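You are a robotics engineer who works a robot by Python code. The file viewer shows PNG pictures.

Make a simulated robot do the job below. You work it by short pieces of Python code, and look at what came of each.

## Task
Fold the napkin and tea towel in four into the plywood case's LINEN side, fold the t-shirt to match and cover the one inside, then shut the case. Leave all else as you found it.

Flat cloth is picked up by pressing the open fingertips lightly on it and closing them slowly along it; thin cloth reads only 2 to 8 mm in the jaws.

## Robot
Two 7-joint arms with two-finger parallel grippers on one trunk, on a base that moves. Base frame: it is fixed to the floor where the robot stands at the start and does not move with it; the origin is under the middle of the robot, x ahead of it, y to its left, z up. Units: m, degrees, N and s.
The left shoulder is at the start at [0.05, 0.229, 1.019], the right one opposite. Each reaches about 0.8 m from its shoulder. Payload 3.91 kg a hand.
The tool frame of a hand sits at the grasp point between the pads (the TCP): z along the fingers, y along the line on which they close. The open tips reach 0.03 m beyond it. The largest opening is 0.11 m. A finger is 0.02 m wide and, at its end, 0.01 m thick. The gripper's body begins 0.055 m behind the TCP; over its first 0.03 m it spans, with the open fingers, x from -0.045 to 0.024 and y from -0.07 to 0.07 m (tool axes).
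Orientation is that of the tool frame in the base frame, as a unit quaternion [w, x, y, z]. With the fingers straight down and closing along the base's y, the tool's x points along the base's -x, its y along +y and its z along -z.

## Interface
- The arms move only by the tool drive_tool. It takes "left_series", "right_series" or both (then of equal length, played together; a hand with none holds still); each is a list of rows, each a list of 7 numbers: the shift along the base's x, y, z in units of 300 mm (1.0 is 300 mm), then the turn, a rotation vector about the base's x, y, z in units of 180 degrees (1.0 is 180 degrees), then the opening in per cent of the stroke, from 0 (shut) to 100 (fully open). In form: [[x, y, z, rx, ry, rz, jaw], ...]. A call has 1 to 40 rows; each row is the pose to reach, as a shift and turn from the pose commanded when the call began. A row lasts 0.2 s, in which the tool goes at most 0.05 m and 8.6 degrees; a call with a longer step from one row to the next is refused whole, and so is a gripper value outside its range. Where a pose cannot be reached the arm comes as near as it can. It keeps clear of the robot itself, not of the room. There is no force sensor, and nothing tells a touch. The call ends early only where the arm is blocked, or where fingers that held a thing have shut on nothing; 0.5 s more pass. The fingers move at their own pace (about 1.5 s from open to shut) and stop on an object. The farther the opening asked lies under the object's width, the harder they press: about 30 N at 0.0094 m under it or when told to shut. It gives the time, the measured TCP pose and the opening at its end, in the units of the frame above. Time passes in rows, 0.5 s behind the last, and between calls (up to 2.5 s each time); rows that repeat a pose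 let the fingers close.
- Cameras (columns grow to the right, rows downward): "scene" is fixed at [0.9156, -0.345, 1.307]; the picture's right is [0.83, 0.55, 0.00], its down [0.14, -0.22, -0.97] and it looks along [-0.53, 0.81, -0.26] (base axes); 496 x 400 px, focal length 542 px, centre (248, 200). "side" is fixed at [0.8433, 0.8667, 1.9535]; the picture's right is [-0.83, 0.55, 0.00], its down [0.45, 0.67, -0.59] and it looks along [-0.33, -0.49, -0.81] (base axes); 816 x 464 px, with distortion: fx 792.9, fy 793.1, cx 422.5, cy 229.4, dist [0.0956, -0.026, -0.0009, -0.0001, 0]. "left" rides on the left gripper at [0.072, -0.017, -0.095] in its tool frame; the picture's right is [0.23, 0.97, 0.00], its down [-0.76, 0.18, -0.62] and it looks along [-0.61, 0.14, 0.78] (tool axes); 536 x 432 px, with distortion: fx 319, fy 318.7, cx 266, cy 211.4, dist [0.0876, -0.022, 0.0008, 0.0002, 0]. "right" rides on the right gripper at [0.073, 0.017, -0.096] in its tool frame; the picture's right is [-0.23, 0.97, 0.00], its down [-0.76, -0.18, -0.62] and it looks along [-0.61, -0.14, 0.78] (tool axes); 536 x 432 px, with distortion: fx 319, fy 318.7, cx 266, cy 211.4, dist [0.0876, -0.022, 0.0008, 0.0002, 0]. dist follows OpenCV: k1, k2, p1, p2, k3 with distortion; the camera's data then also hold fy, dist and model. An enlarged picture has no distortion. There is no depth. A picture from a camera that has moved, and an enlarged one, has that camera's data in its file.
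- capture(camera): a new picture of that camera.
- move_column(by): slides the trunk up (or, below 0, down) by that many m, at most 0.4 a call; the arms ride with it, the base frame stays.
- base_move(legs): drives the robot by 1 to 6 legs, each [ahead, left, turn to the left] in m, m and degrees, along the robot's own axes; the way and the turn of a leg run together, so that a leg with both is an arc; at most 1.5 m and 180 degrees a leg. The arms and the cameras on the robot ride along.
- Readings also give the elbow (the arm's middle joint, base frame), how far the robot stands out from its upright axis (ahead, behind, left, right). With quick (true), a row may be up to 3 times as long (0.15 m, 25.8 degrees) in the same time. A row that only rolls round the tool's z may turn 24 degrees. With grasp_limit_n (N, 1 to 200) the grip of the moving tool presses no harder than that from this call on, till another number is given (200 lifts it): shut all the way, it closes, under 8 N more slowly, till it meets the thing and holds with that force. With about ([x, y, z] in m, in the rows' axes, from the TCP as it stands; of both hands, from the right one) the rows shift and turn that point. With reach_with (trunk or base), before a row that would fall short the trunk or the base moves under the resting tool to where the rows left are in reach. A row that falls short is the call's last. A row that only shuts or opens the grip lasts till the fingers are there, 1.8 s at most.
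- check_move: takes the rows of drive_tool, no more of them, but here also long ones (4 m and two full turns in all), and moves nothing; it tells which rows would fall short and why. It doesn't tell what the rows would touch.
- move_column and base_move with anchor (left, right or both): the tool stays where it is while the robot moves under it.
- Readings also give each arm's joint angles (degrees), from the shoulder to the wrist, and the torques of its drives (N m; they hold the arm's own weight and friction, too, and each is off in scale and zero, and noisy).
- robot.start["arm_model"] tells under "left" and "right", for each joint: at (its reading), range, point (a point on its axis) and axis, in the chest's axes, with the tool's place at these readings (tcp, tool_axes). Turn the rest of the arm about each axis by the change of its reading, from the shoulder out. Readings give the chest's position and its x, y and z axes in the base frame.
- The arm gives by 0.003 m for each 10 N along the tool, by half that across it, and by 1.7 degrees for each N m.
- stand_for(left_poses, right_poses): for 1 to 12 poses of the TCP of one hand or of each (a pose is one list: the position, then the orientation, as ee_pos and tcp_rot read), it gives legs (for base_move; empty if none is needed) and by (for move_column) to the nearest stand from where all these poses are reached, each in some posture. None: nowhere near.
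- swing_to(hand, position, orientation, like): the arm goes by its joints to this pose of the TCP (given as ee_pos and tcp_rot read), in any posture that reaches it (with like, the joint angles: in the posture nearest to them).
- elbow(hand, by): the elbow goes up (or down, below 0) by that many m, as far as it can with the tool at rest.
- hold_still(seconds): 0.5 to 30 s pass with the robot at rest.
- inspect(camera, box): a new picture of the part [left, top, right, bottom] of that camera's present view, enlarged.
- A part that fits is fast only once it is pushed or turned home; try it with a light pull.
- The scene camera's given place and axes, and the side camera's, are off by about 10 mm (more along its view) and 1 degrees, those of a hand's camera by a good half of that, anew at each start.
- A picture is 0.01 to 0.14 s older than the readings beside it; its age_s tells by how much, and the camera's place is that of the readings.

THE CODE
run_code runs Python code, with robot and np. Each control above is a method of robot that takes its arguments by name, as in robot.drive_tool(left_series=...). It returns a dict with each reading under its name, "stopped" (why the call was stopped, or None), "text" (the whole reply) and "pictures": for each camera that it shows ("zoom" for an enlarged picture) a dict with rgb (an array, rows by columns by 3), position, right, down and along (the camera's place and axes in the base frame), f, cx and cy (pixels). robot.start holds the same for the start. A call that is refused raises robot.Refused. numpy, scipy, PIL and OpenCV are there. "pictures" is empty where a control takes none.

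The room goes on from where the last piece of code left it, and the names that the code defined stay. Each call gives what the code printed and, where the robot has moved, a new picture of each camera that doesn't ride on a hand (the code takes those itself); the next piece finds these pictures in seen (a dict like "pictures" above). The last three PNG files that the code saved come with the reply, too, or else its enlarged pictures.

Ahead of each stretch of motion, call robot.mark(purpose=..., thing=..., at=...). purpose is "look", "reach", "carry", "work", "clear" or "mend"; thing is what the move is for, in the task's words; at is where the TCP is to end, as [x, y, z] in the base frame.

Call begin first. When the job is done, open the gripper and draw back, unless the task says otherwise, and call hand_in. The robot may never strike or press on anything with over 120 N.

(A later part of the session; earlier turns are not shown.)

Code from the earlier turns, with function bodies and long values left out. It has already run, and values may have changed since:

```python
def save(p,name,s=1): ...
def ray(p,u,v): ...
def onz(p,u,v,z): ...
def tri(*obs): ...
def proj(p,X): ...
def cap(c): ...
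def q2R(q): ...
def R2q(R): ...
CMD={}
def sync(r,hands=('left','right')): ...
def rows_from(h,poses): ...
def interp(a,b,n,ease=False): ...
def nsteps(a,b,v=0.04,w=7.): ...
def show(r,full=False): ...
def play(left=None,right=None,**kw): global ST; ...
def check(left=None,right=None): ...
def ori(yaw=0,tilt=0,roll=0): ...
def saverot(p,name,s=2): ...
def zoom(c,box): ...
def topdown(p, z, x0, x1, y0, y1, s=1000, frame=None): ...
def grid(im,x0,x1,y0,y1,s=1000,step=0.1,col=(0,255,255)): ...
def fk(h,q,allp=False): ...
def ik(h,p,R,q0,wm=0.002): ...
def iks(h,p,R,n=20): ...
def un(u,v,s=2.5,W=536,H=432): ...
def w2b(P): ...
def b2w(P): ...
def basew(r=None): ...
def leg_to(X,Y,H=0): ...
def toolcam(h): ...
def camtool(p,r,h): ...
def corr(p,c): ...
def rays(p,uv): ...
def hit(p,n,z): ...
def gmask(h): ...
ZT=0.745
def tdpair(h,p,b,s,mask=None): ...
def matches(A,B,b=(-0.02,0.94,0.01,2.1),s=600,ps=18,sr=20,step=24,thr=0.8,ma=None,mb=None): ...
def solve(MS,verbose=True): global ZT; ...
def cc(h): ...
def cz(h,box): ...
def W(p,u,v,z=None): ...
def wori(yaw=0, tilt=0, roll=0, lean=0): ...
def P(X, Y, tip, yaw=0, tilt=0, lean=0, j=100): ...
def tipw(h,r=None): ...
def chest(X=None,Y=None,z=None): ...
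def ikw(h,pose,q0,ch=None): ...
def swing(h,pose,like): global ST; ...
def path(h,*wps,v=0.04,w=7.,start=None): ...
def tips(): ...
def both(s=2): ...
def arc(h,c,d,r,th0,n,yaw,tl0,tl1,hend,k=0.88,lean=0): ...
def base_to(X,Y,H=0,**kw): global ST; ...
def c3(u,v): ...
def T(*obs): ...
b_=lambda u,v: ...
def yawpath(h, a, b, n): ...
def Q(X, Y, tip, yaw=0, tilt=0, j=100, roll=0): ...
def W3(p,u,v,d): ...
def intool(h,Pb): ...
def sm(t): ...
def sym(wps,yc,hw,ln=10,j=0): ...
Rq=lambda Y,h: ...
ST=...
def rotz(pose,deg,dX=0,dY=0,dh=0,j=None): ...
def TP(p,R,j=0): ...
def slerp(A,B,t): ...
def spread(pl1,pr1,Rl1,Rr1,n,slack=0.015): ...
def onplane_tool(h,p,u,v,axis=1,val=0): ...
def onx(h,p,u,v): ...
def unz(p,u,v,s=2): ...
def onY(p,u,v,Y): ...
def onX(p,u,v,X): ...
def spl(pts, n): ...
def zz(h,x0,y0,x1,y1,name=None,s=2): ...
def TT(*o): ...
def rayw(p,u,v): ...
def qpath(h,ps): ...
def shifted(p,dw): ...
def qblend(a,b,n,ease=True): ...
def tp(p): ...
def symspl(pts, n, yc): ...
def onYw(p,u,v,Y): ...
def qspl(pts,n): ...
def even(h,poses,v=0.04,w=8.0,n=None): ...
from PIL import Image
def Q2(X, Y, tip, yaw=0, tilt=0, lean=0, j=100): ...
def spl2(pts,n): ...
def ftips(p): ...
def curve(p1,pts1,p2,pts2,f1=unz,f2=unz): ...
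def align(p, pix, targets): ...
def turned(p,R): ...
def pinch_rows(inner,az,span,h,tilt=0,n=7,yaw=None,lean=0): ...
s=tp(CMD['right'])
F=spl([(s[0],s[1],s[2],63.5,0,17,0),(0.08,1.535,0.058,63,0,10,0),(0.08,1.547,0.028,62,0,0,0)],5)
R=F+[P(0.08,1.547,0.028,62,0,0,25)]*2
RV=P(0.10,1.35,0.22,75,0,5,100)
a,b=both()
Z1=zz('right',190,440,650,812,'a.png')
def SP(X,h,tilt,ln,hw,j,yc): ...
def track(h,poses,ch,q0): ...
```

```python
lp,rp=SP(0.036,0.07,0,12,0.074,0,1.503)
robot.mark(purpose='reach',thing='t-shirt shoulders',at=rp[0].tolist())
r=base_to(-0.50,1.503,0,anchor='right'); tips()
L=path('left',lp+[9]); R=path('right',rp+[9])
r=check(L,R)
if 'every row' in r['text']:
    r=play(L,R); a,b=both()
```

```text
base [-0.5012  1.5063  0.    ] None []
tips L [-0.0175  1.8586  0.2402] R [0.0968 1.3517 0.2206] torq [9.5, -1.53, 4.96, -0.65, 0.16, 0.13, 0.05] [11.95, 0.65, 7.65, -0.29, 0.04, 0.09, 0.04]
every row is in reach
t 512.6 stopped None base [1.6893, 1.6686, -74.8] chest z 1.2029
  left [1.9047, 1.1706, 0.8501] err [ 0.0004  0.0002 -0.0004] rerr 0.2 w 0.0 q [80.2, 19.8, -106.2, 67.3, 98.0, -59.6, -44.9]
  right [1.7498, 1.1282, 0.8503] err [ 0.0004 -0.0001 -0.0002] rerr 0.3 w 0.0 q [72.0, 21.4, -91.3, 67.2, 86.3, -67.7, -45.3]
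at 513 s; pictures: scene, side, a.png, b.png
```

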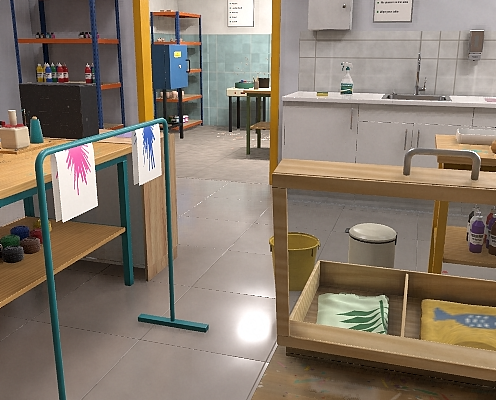

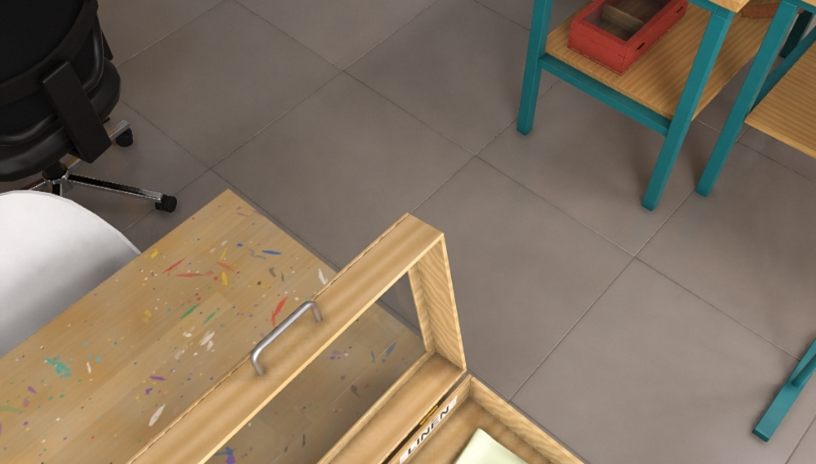

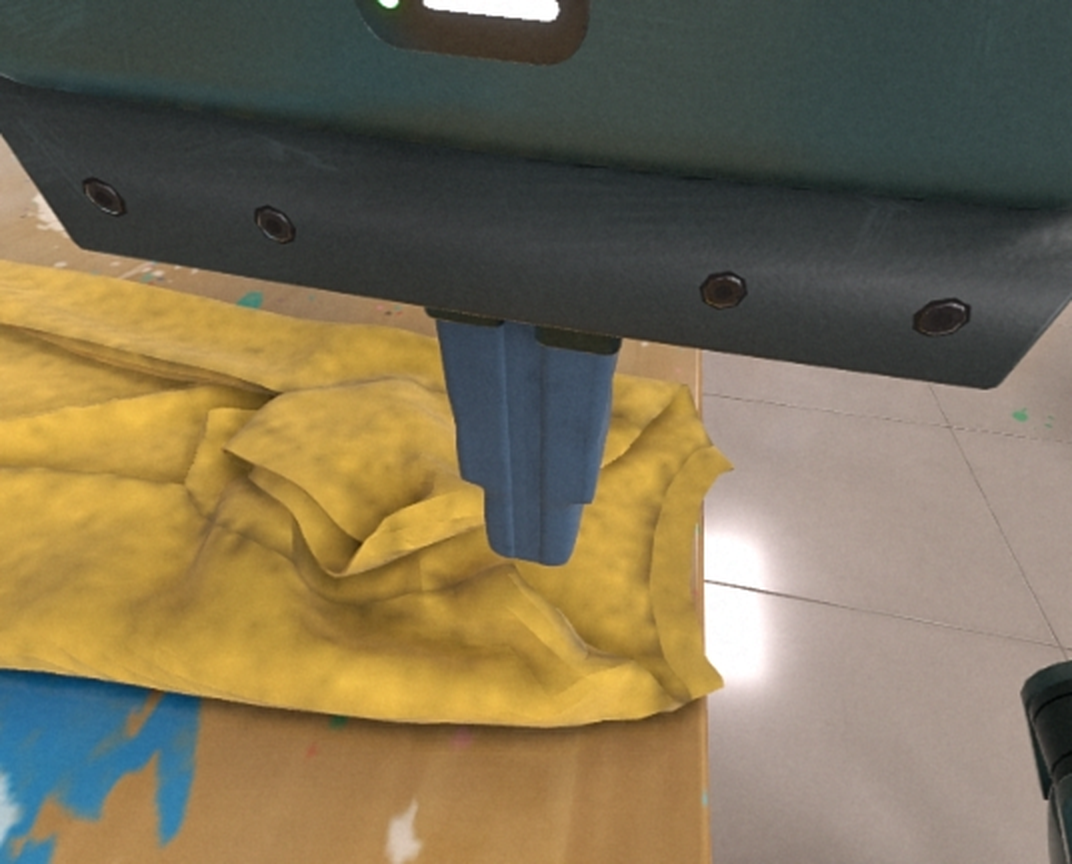

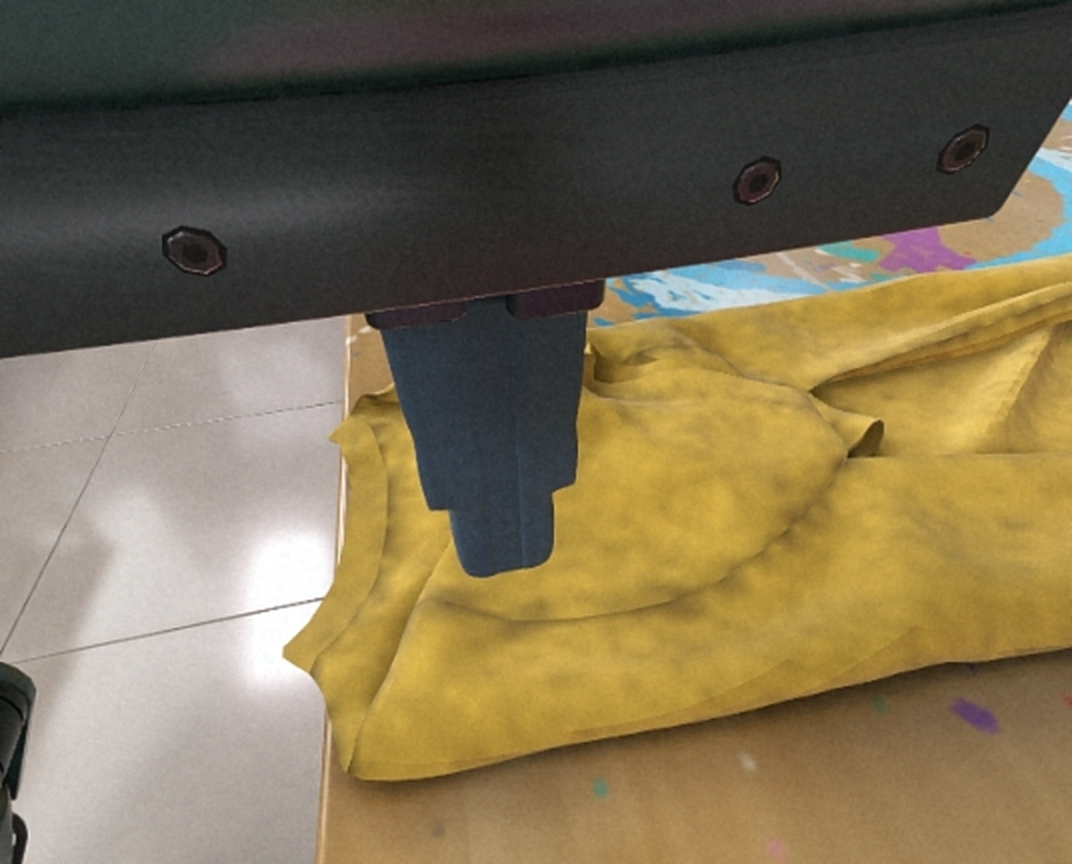

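```python
ta=topdown(a,ZT+0.008,-0.08,0.17,1.36,1.66,3000,frame=w2b); tb=topdown(b,ZT+0.008,-0.08,0.17,1.36,1.66,3000,frame=w2b)
Image.fromarray(ta).save('a.png');Image.fromarray(tb).save('b.png')
print('edge',W(a,*un(708,800,2)),W(a,*un(700,370,2)),W(b,*un(320,800,2)),W(b,*un(348,340,2)))
print('neck L',T((a,*un(723,686,2)),(b,*un(331,437,2))),'neck R',T((a,*un(733,468,2)),(b,*un(284,655,2))),'corner R',T((a,*un(686,384,2)),(b,*un(352,775,2))))
```

```text
edge [-0.0204  1.5987  0.7512] [-0.0128  1.3826  0.7512] [-0.0194  1.414   0.7512] [-0.0187  1.6579  0.7512]
neck L (array([-0.0237,  1.5664,  0.0032]), np.float64(0.0003)) neck R (array([-0.0309,  1.4591,  0.0012]), np.float64(0.0019)) corner R (array([-0.007 ,  1.4129,  0.0102]), np.float64(0.002))
at 513 s; pictures: a.png, b.png
```

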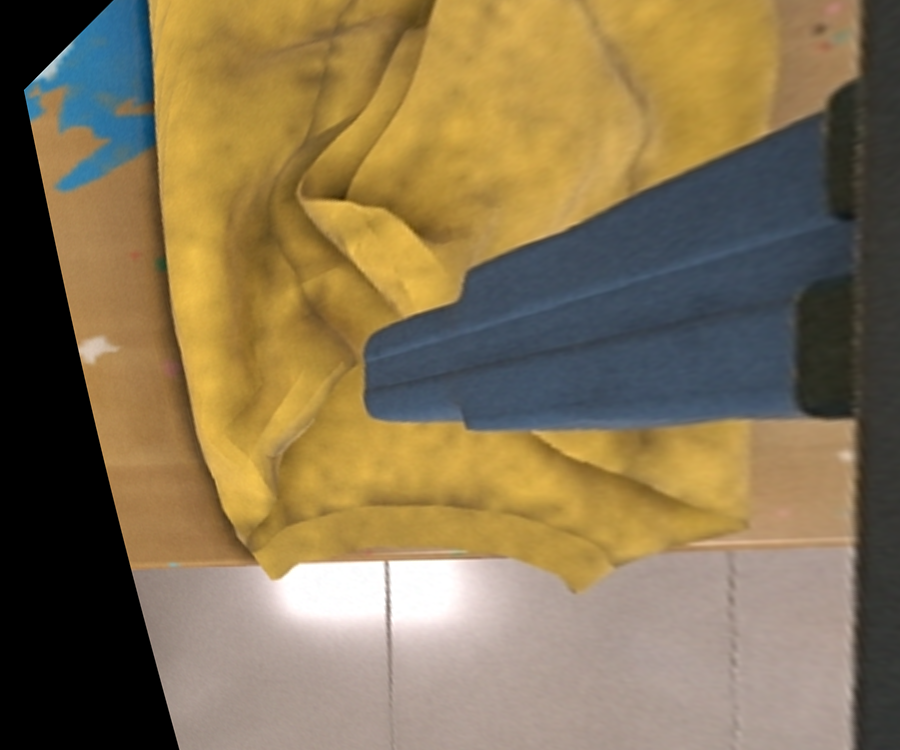

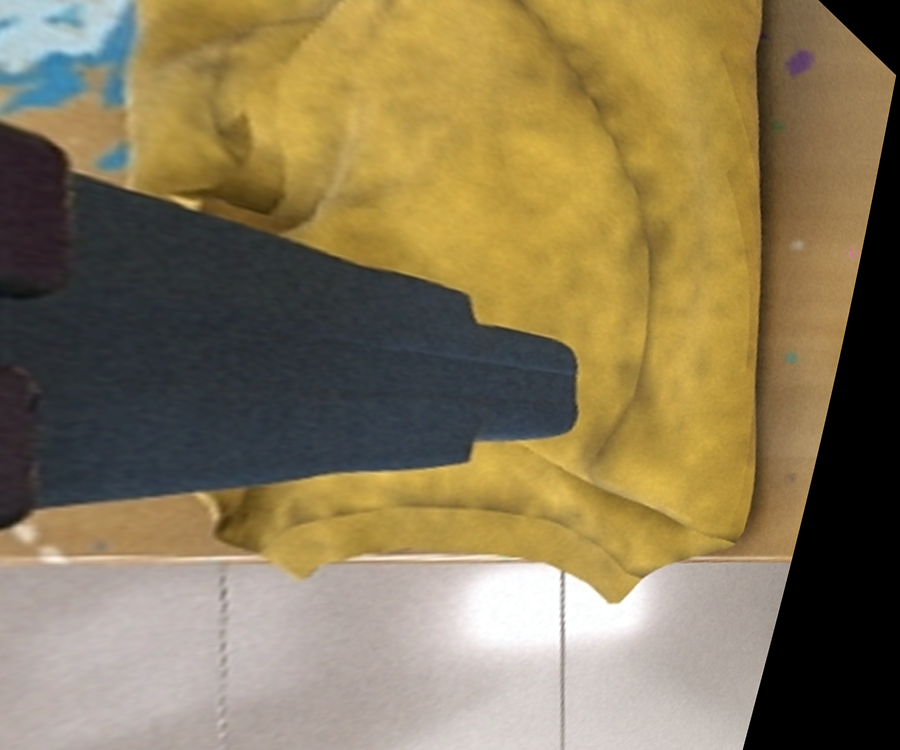

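```python
def two(X,hl,hr,ln=9,tilt=0): return P(X,1.58,hl,-90,tilt,-ln,0),P(X,1.43,hr,90,tilt,ln,0)
w=[two(0.04,0.02,0.02)+(3,),two(0.04,0.0003,0.004)+(3,),two(0.04,0.0003,0.004)+(1,),two(-0.008,0.0003,0.004)+(7,),two(-0.008,0.0003,0.004)+(1,),two(-0.008,0.03,0.03)+(2,),two(-0.05,0.07,0.07,12,18)+(4,)]
L=path('left',*[x[0]+[x[2]] for x in w]); R=path('right',*[x[1]+[x[2]] for x in w])
for s_ in (L,R):
    for k,jj in zip(range(-4,0),(12,24,36,48)): s_[k]=[s_[k][0],s_[k][1],jj]
robot.mark(purpose='work',thing='t-shirt (slide its collar end over the edge)',at=w[3][1][0].tolist())
r=check(L,R)
if 'every row' in r['text']:
    r=play(L,R); a,b=both()
```

```text
every row is in reach
t 517.3 stopped None base [1.6893, 1.6685, -74.8] chest z 1.2032
  left [1.8831, 1.2626, 0.8495] err [ 0.0008 -0.0003  0.0004] rerr 0.3 w 0.0524 q [84.2, 31.9, -116.9, 106.5, 55.6, -49.3, -1.1]
  right [1.7255, 1.2202, 0.8492] err [ 0.     -0.0001  0.0001] rerr 0.3 w 0.0524 q [69.2, 36.0, -98.4, 106.6, 51.2, -60.0, -10.7]
at 517 s; pictures: scene, side, a.png, b.png
```

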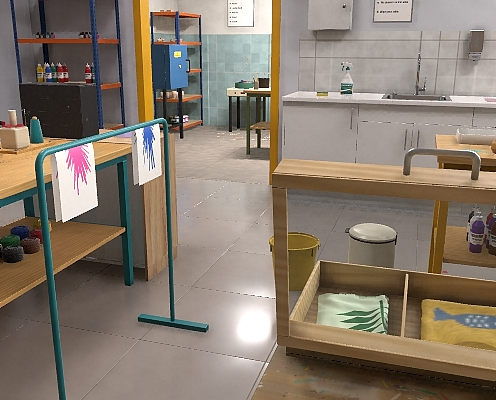

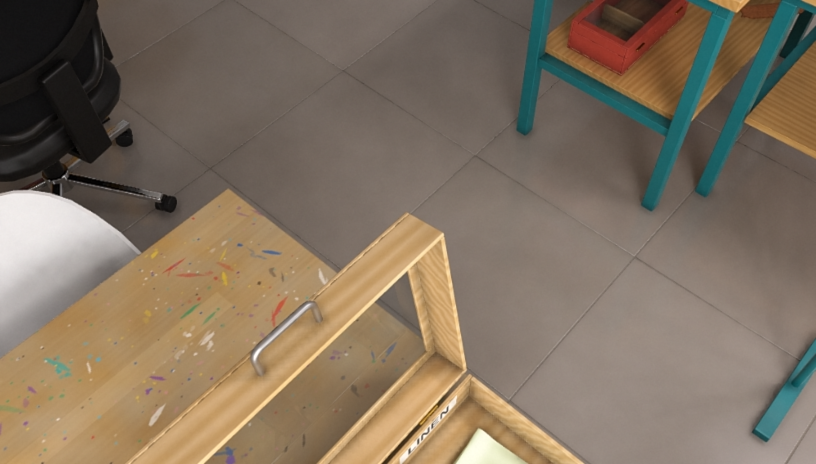

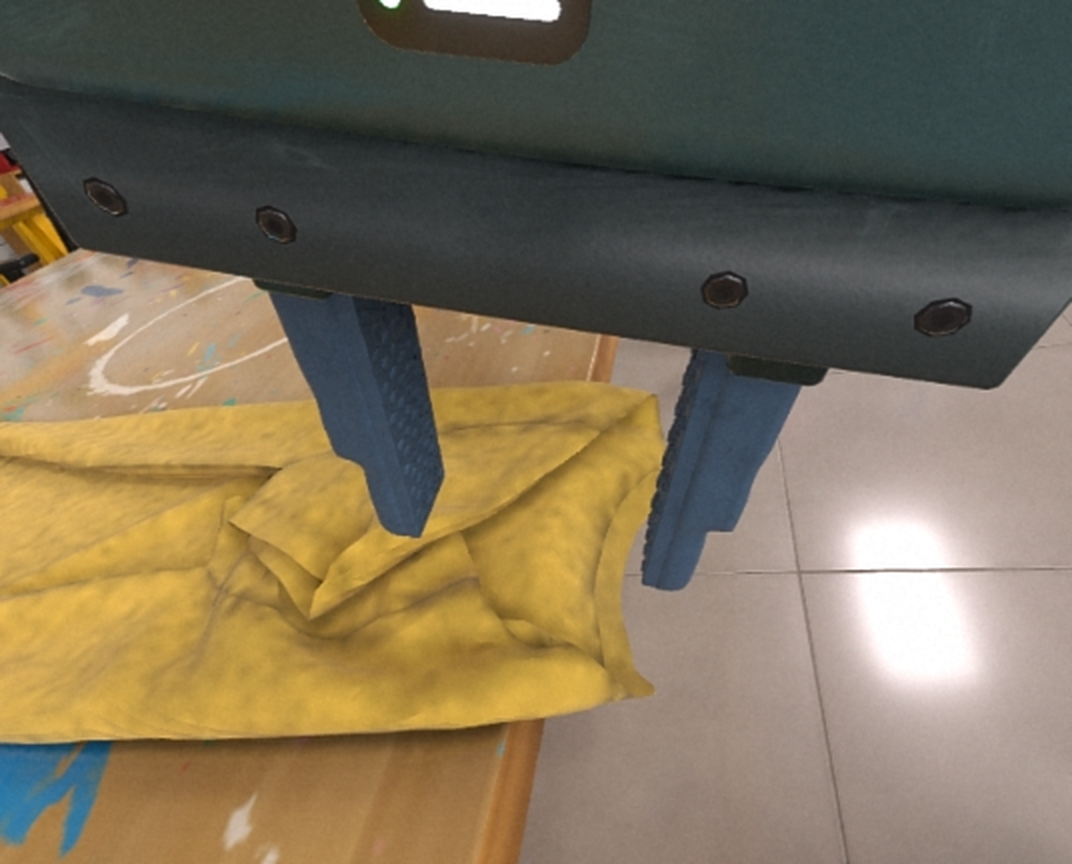

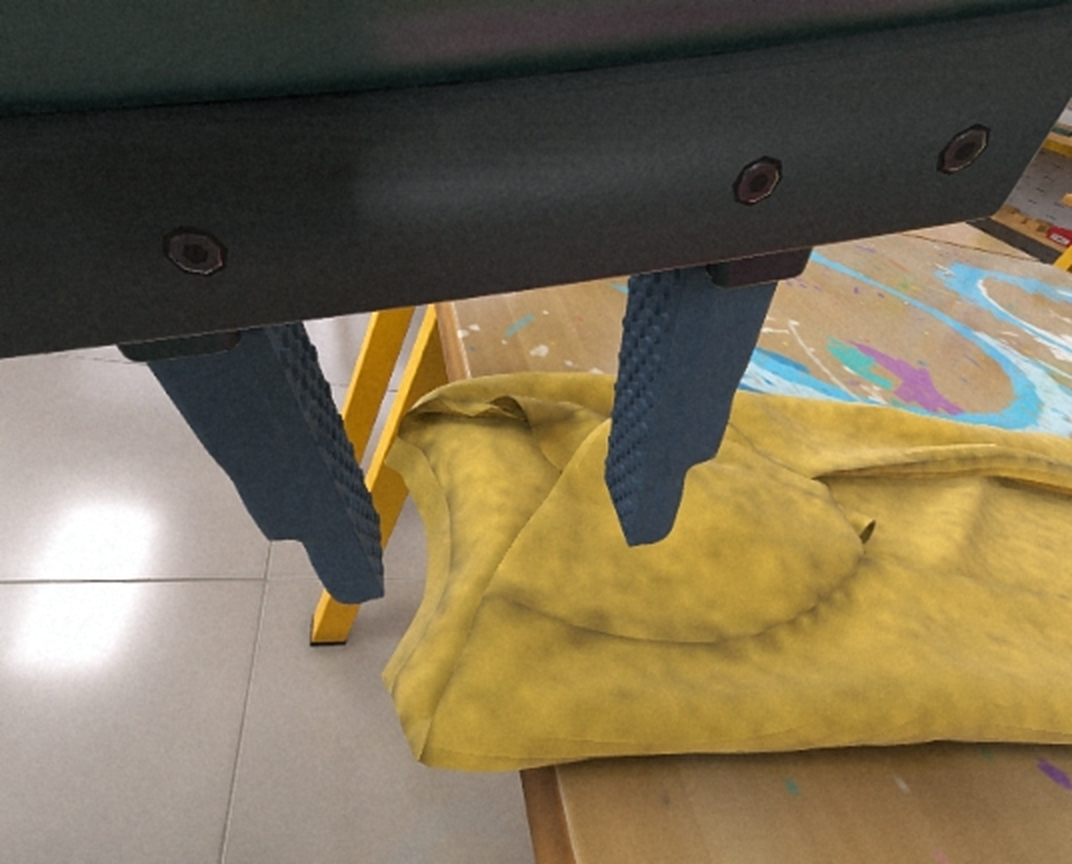

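```python
print('neck L',T((a,*un(654,692,2)),(b,*un(384,460,2))),'corner R',T((a,*un(655,396,2)),(b,*un(421,762,2))),'L2',T((a,*un(606,672,2)),(b,*un(398,433,2))))
print('edge',W(a,*un(497,800,2)),W(b,*un(570,820,2)))
def two(X,h,tilt,ln,j): return P(X,1.577,h-0.003,-90,tilt,-ln,j),P(X,1.43,h,90,tilt,ln,j)
pl=[(-0.05,0.07,18,12,48),(-0.085,0.04,50,12,60),(-0.10,0.002,78,12,68)]
L=spl([(X,1.577,h,-90,t,-l,j) for X,h,t,l,j in pl],10); R=spl([(X,1.43,h,90,t,l,j) for X,h,t,l,j in pl],10)
r=check(L+[two(-0.025,-0.002,80,12,68)[0]],R+[two(-0.025,-0.002,80,12,68)[1]])
print(ftips(L[-1]),qpath('left',L),qpath('right',R))
```

```text
neck L (array([-0.0614,  1.5665, -0.0228]), np.float64(0.001)) corner R (array([-0.0547,  1.4174, -0.0045]), np.float64(0.0014)) L2 (array([-0.0528,  1.57  , -0.0081]), np.float64(0.003))
edge [-0.0273  1.6146  0.7512] [-0.0199  1.397   0.7512]
every row is in reach
[array([-0.0912,  1.577 ,  0.0435]), array([-0.1088,  1.577 , -0.0395])] [  1.  28. -65.  94. -79. -49.  20.] [  1.  29. -65.  95. -79. -49.  20.]
at 517 s; pictures: scene, side
```

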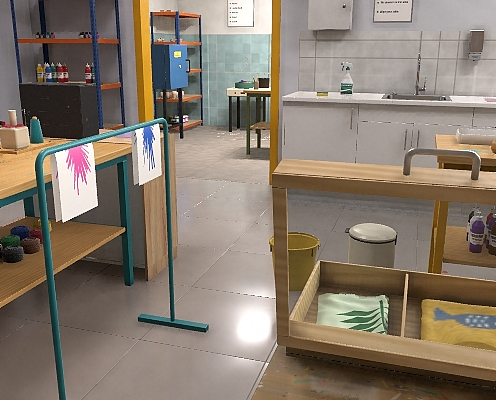

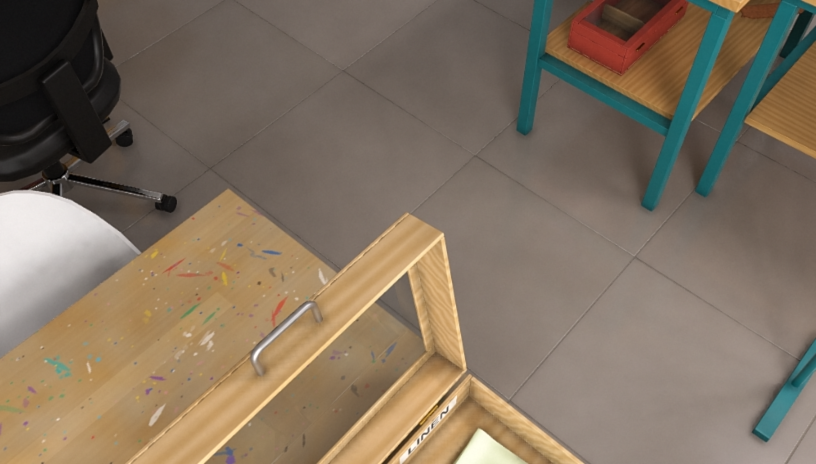

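```python
pl=[(-0.05,0.07,18,12,48),(-0.088,0.04,50,12,64),(-0.095,-0.002,82,12,75)]
L=spl([(X,1.577,h,-90,t,-l,j) for X,h,t,l,j in pl],10); R=spl([(X,1.43,h,90,t,l,j) for X,h,t,l,j in pl],10)
robot.mark(purpose='reach',thing='t-shirt shoulders',at=two(-0.026,0,85,12,0)[1][0].tolist())
r=check(L,R)
if 'every row' in r['text']:
    r=play(L,R); a,b=both()
```

```text
every row is in reach
t 519.9 stopped None base [1.6893, 1.6685, -74.8] chest z 1.2025
  left [1.862, 1.3247, 0.7529] err [-0.0003 -0.0001 -0.0003] rerr 0.1 w 0.0836 q [43.1, 22.9, -124.7, 89.3, -51.6, -86.6, 40.9]
  right [1.7086, 1.2827, 0.7532] err [ 0.0002 -0.0003 -0.    ] rerr 0.1 w 0.0836 q [35.7, 27.4, -113.5, 89.6, -59.3, -79.7, 36.5]
at 520 s; pictures: scene, side, a.png, b.png
```

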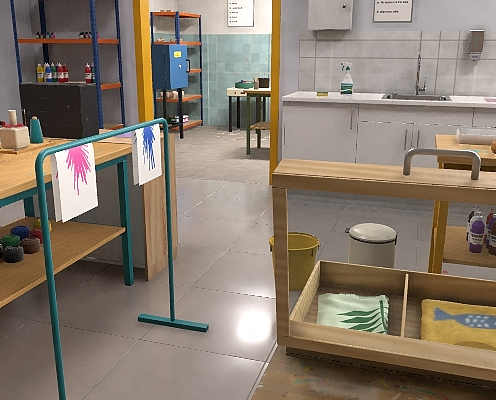

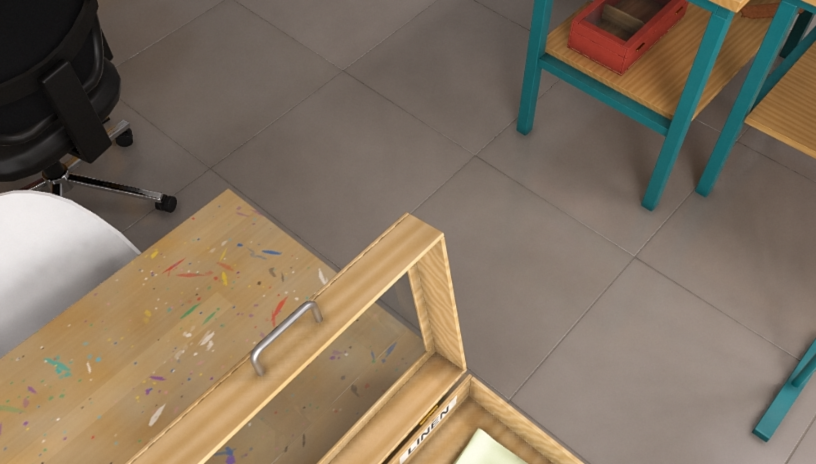

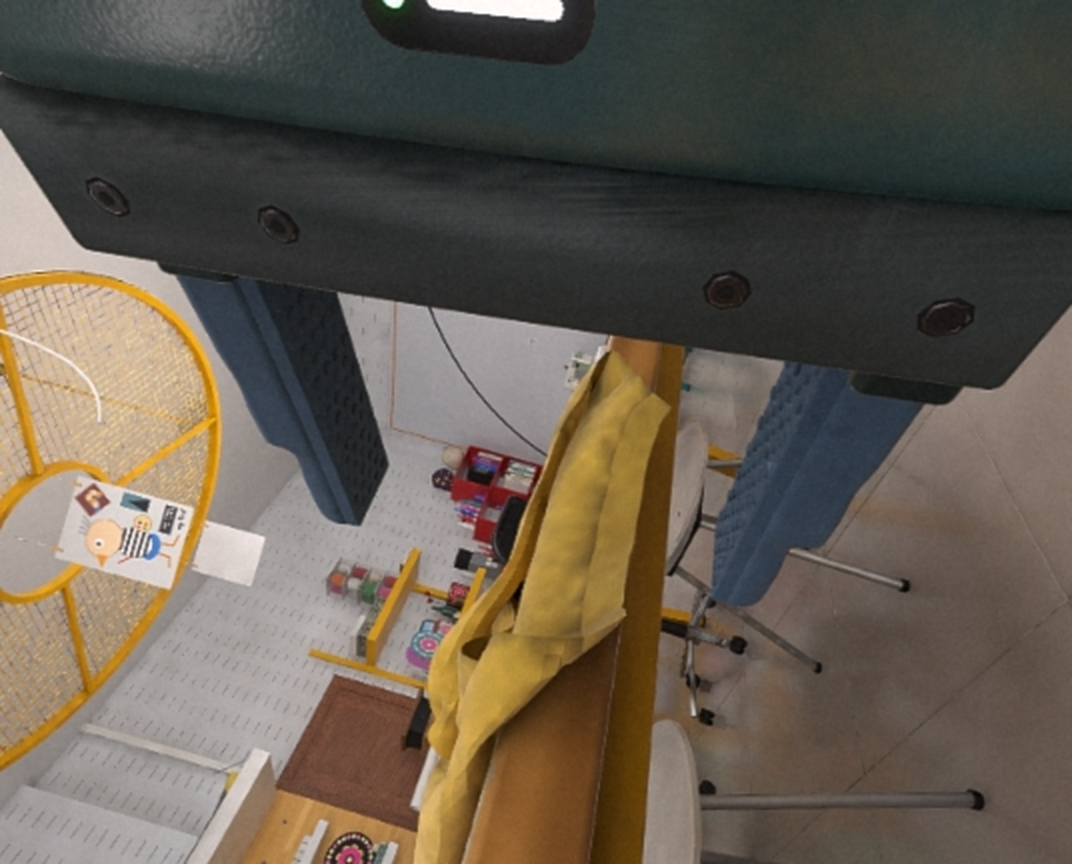

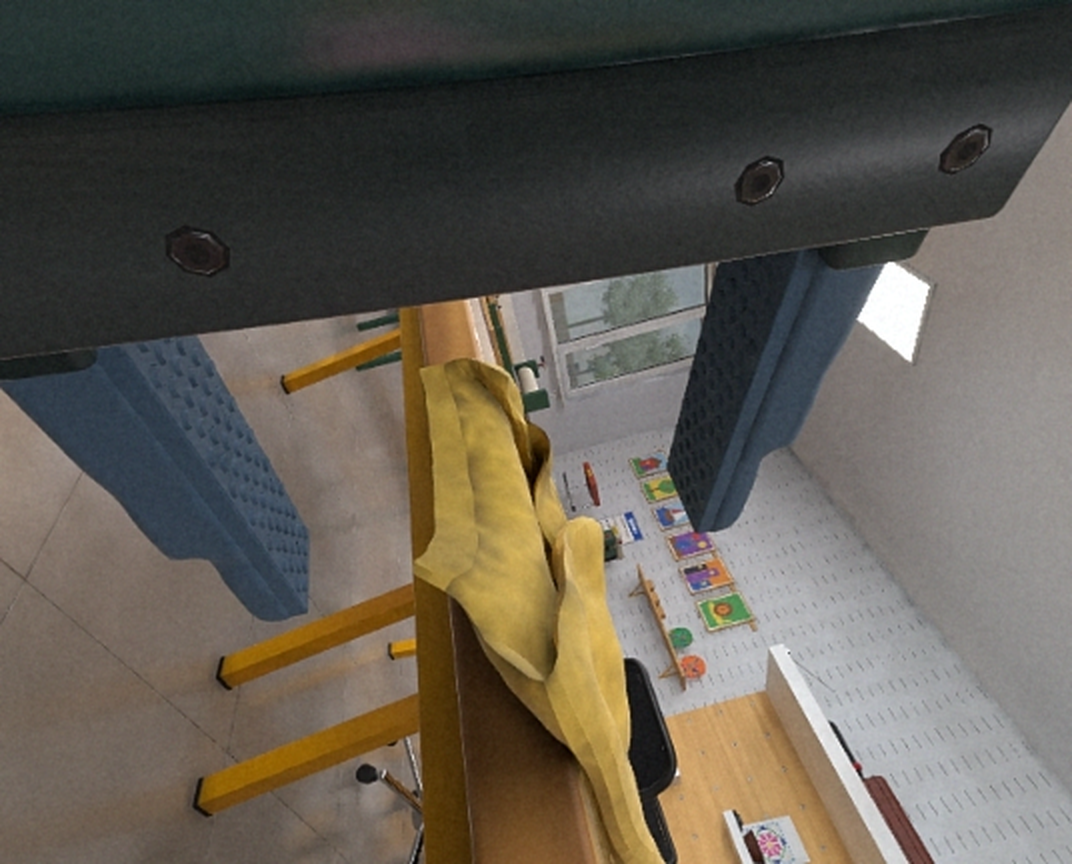

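```python
print('neck L',T((a,*un(625,617,2)),(b,*un(420,369,2))),'neck R',T((a,*un(671,408,2)),(b,*un(415,572,2))),'corner R',T((a,*un(612,352,2)),(b,*un(545,680,2))))
def onXw(p,u,v,X):
    c,d=rayw(p,u,v); return np.round(c+d*(X-c[0])/d[0],4)
for X in (-0.018,-0.022):
    print(X,'L',onXw(a,*un(497,735,2),X),onXw(a,*un(600,780,2),X),onXw(a,*un(482,800,2),X),'R',onXw(b,*un(572,755,2),X),onXw(b,*un(463,755,2),X),onXw(b,*un(582,820,2),X))
print('L flap top',onXw(a,*un(490,645,2),-0.05),onXw(a,*un(565,665,2),-0.055))
```

```text
neck L (array([-0.0576,  1.5676, -0.0284]), np.float64(0.0054)) neck R (array([-0.0568,  1.4589, -0.0363]), np.float64(0.0043)) corner R (array([-0.0504,  1.4169, -0.0067]), np.float64(0.0043))
-0.018 L [-0.018   1.5919 -0.0077] [-0.018   1.5949 -0.0403] [-0.018   1.6099 -0.0085] R [-0.018   1.4122 -0.0018] [-0.018   1.4213 -0.0319] [-0.018   1.3962 -0.0032]
-0.022 L [-0.022   1.5937 -0.0077] [-0.022   1.5967 -0.0395] [-0.022   1.6113 -0.0085] R [-0.022   1.4104 -0.0016] [-0.022   1.4193 -0.0311] [-0.022   1.3948 -0.003 ]
L flap top [-0.05    1.5836  0.0013] [-0.055   1.5857 -0.02  ]
at 520 s; pictures: none, as the robot has not moved
```

```python
def two(X,h,tilt,ln,j): return P(X,1.574,h-0.003,-90,tilt,-ln,j),P(X,1.431,h,90,tilt,ln,j)
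w=[two(-0.027,-0.003,86,12,75)+(5,),two(-0.027,0.001,86,12,45)+(3,),two(-0.027,0.004,86,12,14)+(3,),two(-0.027,0.004,86,12,0)+(1,),two(-0.027,0.004,86,12,0)+(2,)]
L=path('left',*[x[0]+[x[2]] for x in w]); R=path('right',*[x[1]+[x[2]] for x in w])
r=check(L,R)
if 'every row' in r['text']:
    r=play(L,R); a,b=both()
```

```text
every row is in reach
t 523.5 stopped None base [1.6893, 1.6685, -74.8] chest z 1.2033
  left [1.8777, 1.2585, 0.7539] err [ 0.0005 -0.0001 -0.0003] rerr 0.2 w 0.0037 q [45.3, 20.0, -121.3, 78.0, -52.3, -79.6, 45.1]
  right [1.7277, 1.2174, 0.7569] err [ 0.0005 -0.0005 -0.0003] rerr 0.2 w 0.0041 q [39.8, 23.8, -111.3, 79.1, -59.3, -74.1, 41.5]
at 524 s; pictures: scene, side, a.png, b.png
```

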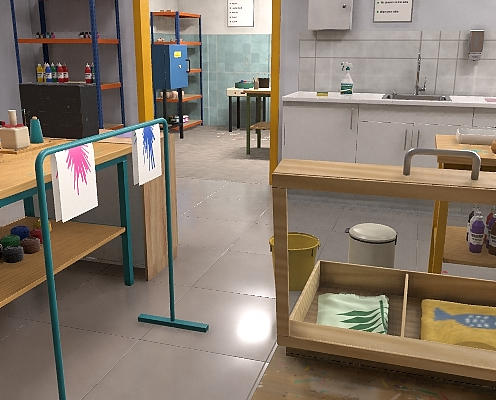

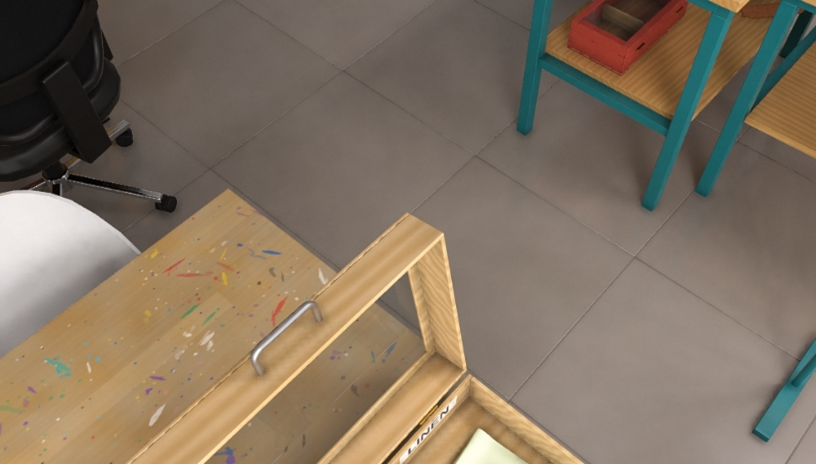

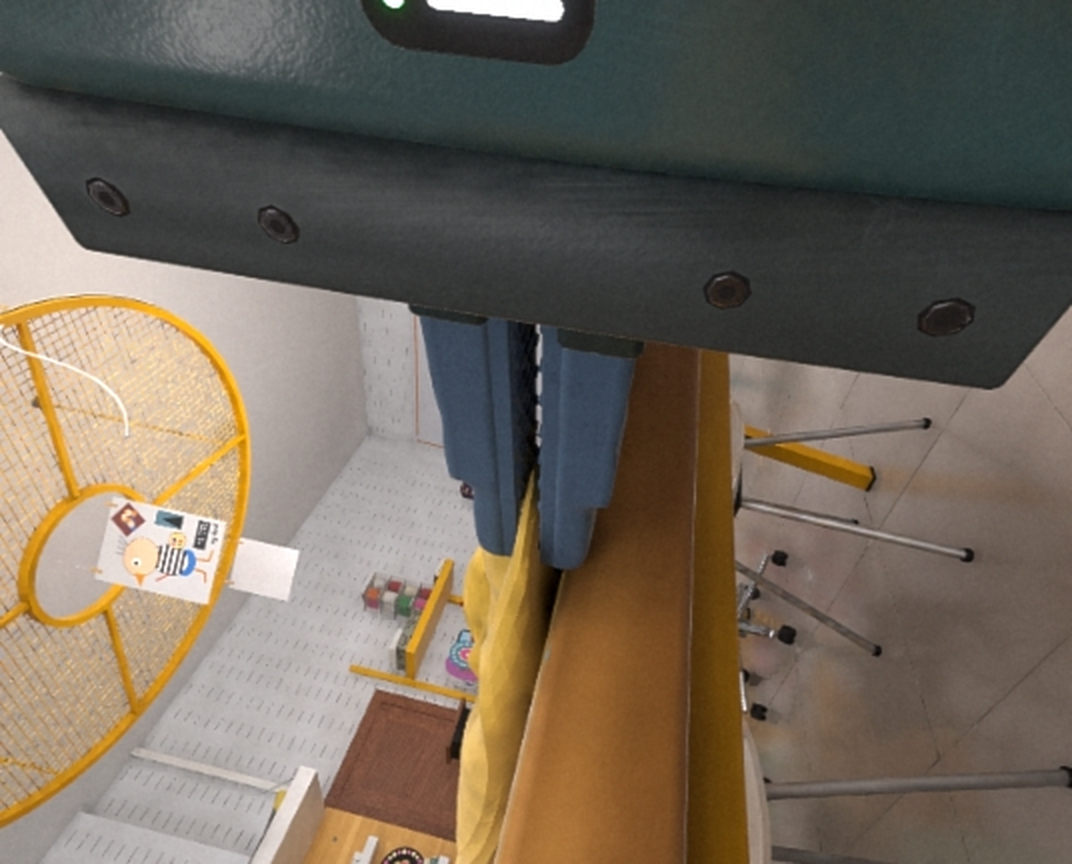

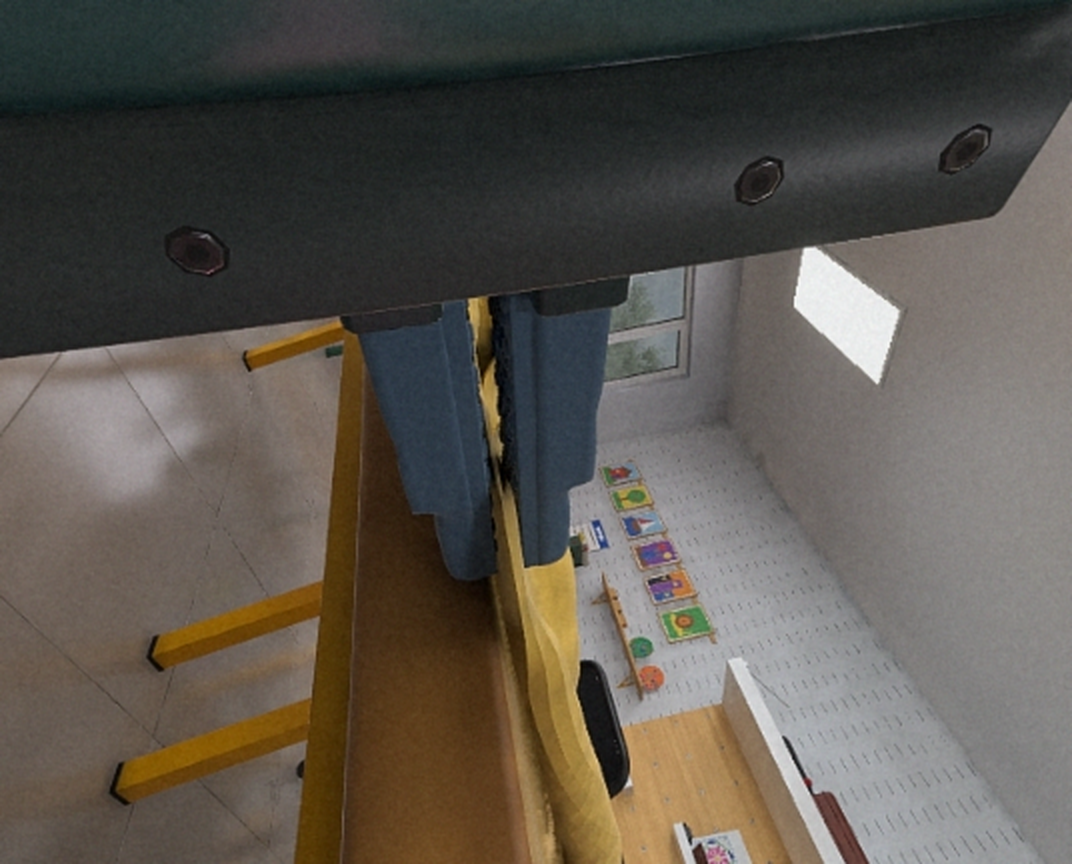

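```python
YC=1.5025;HW=0.0715
def hang(pts,n,yc=None):
    yc=YC if yc is None else yc
    L=spl([(X,yc+HW,h-0.003,-90,t,-12,j) for X,h,t,j in pts],n); R=spl([(X,yc-HW,h,90,t,12,j) for X,h,t,j in pts],n)
    return L,R
L,R=hang([(-0.027,0.004,86,0),(-0.032,0.06,68,0),(-0.025,0.16,48,0),(-0.005,0.30,34,0),(0.025,0.42,27,0),(0.04,0.525,25,0)],26)
print([np.round(tp(p),3).tolist() for p in R])
robot.mark(purpose='carry',thing='t-shirt',at=R[-1][0].tolist())
r=check(L,R); print(qpath('left',L))
if 'every row' in r['text']:
    r=play(L[:16],R[:16]); a,b=both()
```

```text
[[-0.029, 1.431, 0.018], [-0.031, 1.431, 0.033], [-0.032, 1.431, 0.049], [-0.032, 1.431, 0.065], [-0.031, 1.431, 0.082], [-0.03, 1.431, 0.099], [-0.029, 1.431, 0.117], [-0.027, 1.431, 0.135], [-0.026, 1.431, 0.154], [-0.024, 1.431, 0.173], [-0.021, 1.431, 0.193], [-0.019, 1.431, 0.214], [-0.016, 1.431, 0.235], [-0.013, 1.431, 0.256], [-0.009, 1.431, 0.277], [-0.005, 1.431, 0.298], [-0.001, 1.431, 0.319], [0.005, 1.431, 0.341], [0.011, 1.431, 0.362], [0.017, 1.431, 0.384], [0.022, 1.431, 0.407], [0.027, 1.431, 0.429], [0.031, 1.431, 0.453], [0.034, 1.431, 0.476], [0.037, 1.431, 0.5], [0.04, 1.431, 0.525]]
every row is in reach
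[121.  25. -87.  79. 102. -87. -36.]
t 527.2 stopped None base [1.6893, 1.6685, -74.8] chest z 1.2022
  left [1.8858, 1.2255, 1.071] err [-0.0004  0.0002  0.0003] rerr 0.3 w 0.0036 q [99.7, 38.2, -96.6, 118.1, 63.8, -68.6, -6.8]
  right [1.7367, 1.1847, 1.0734] err [ 0.0005  0.0001 -0.0003] rerr 0.3 w 0.0041 q [89.6, 39.2, -84.7, 118.2, 61.2, -76.0, -12.2]
at 527 s; pictures: scene, side, a.png, b.png
```

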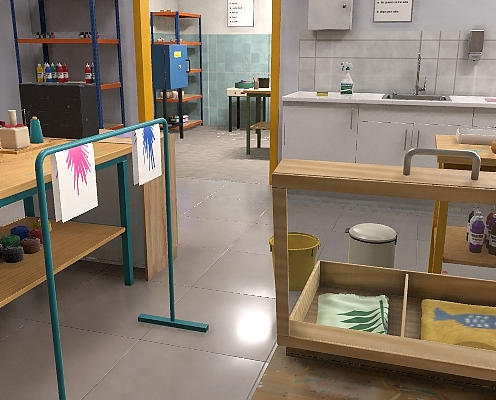

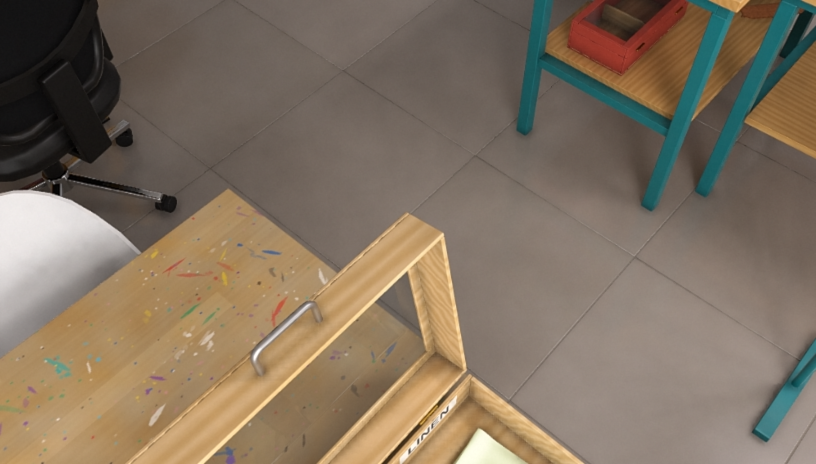

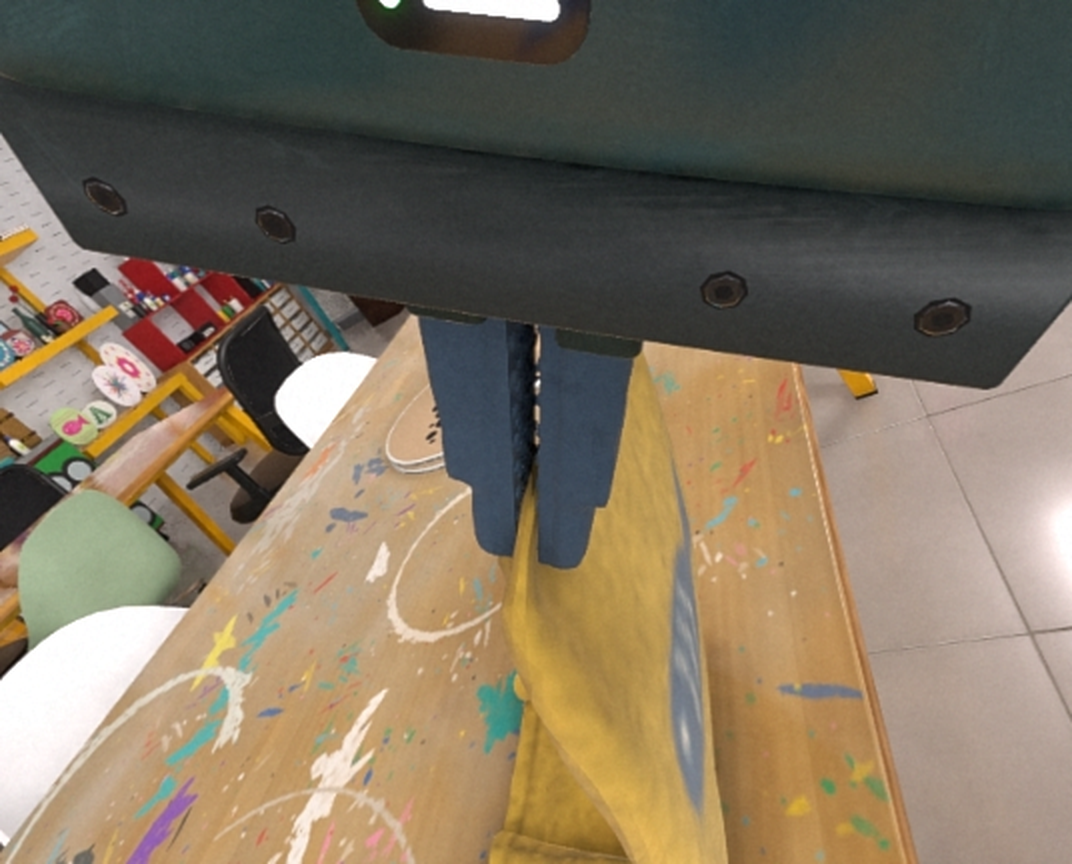

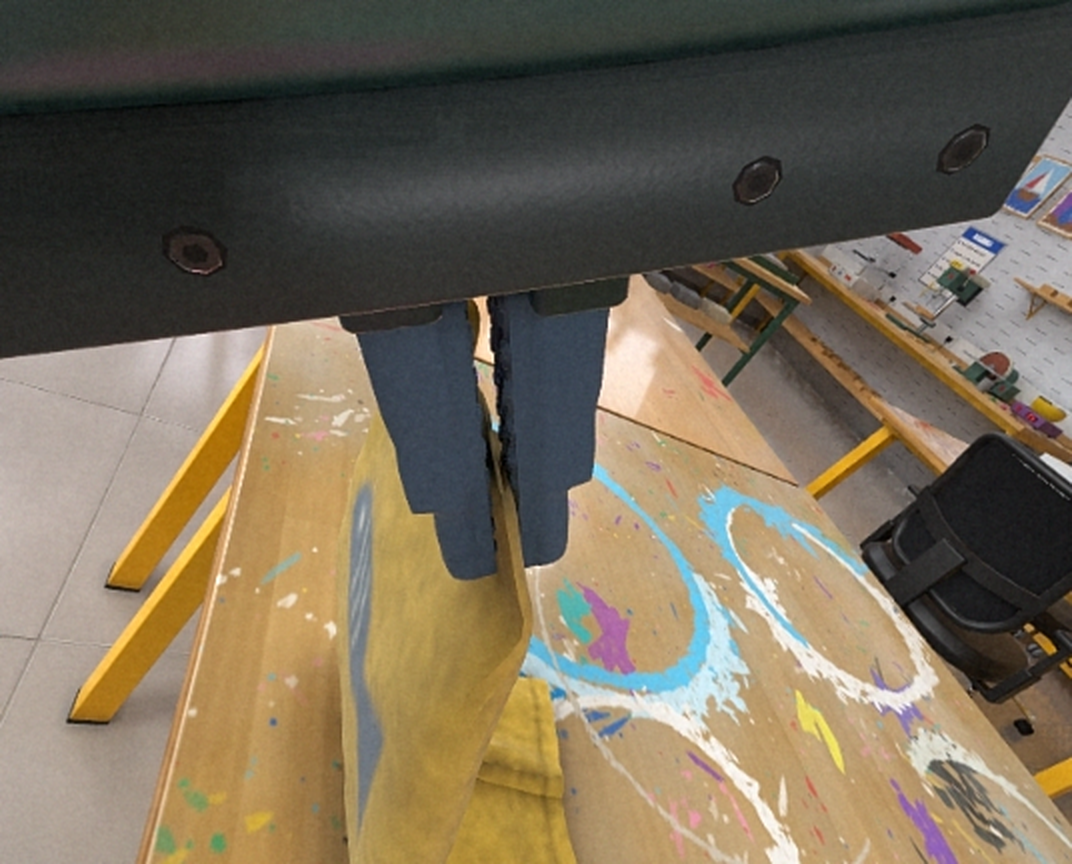

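```python
r=play(L[16:],R[16:]); a,b=both()
```

```text
t 530.4 stopped None base [1.6893, 1.6685, -74.8] chest z 1.2026
  left [1.8987, 1.1774, 1.3002] err [-0.0005 -0.0003  0.0004] rerr 0.4 w 0.0036 q [117.9, 25.1, -81.5, 78.9, 97.8, -90.0, -35.4]
  right [1.7493, 1.1366, 1.3026] err [ 0.0001 -0.0003 -0.0002] rerr 0.3 w 0.0041 q [112.0, 24.1, -71.6, 78.5, 91.0, -96.6, -35.8]
at 531 s; pictures: scene, side, a.png, b.png
```

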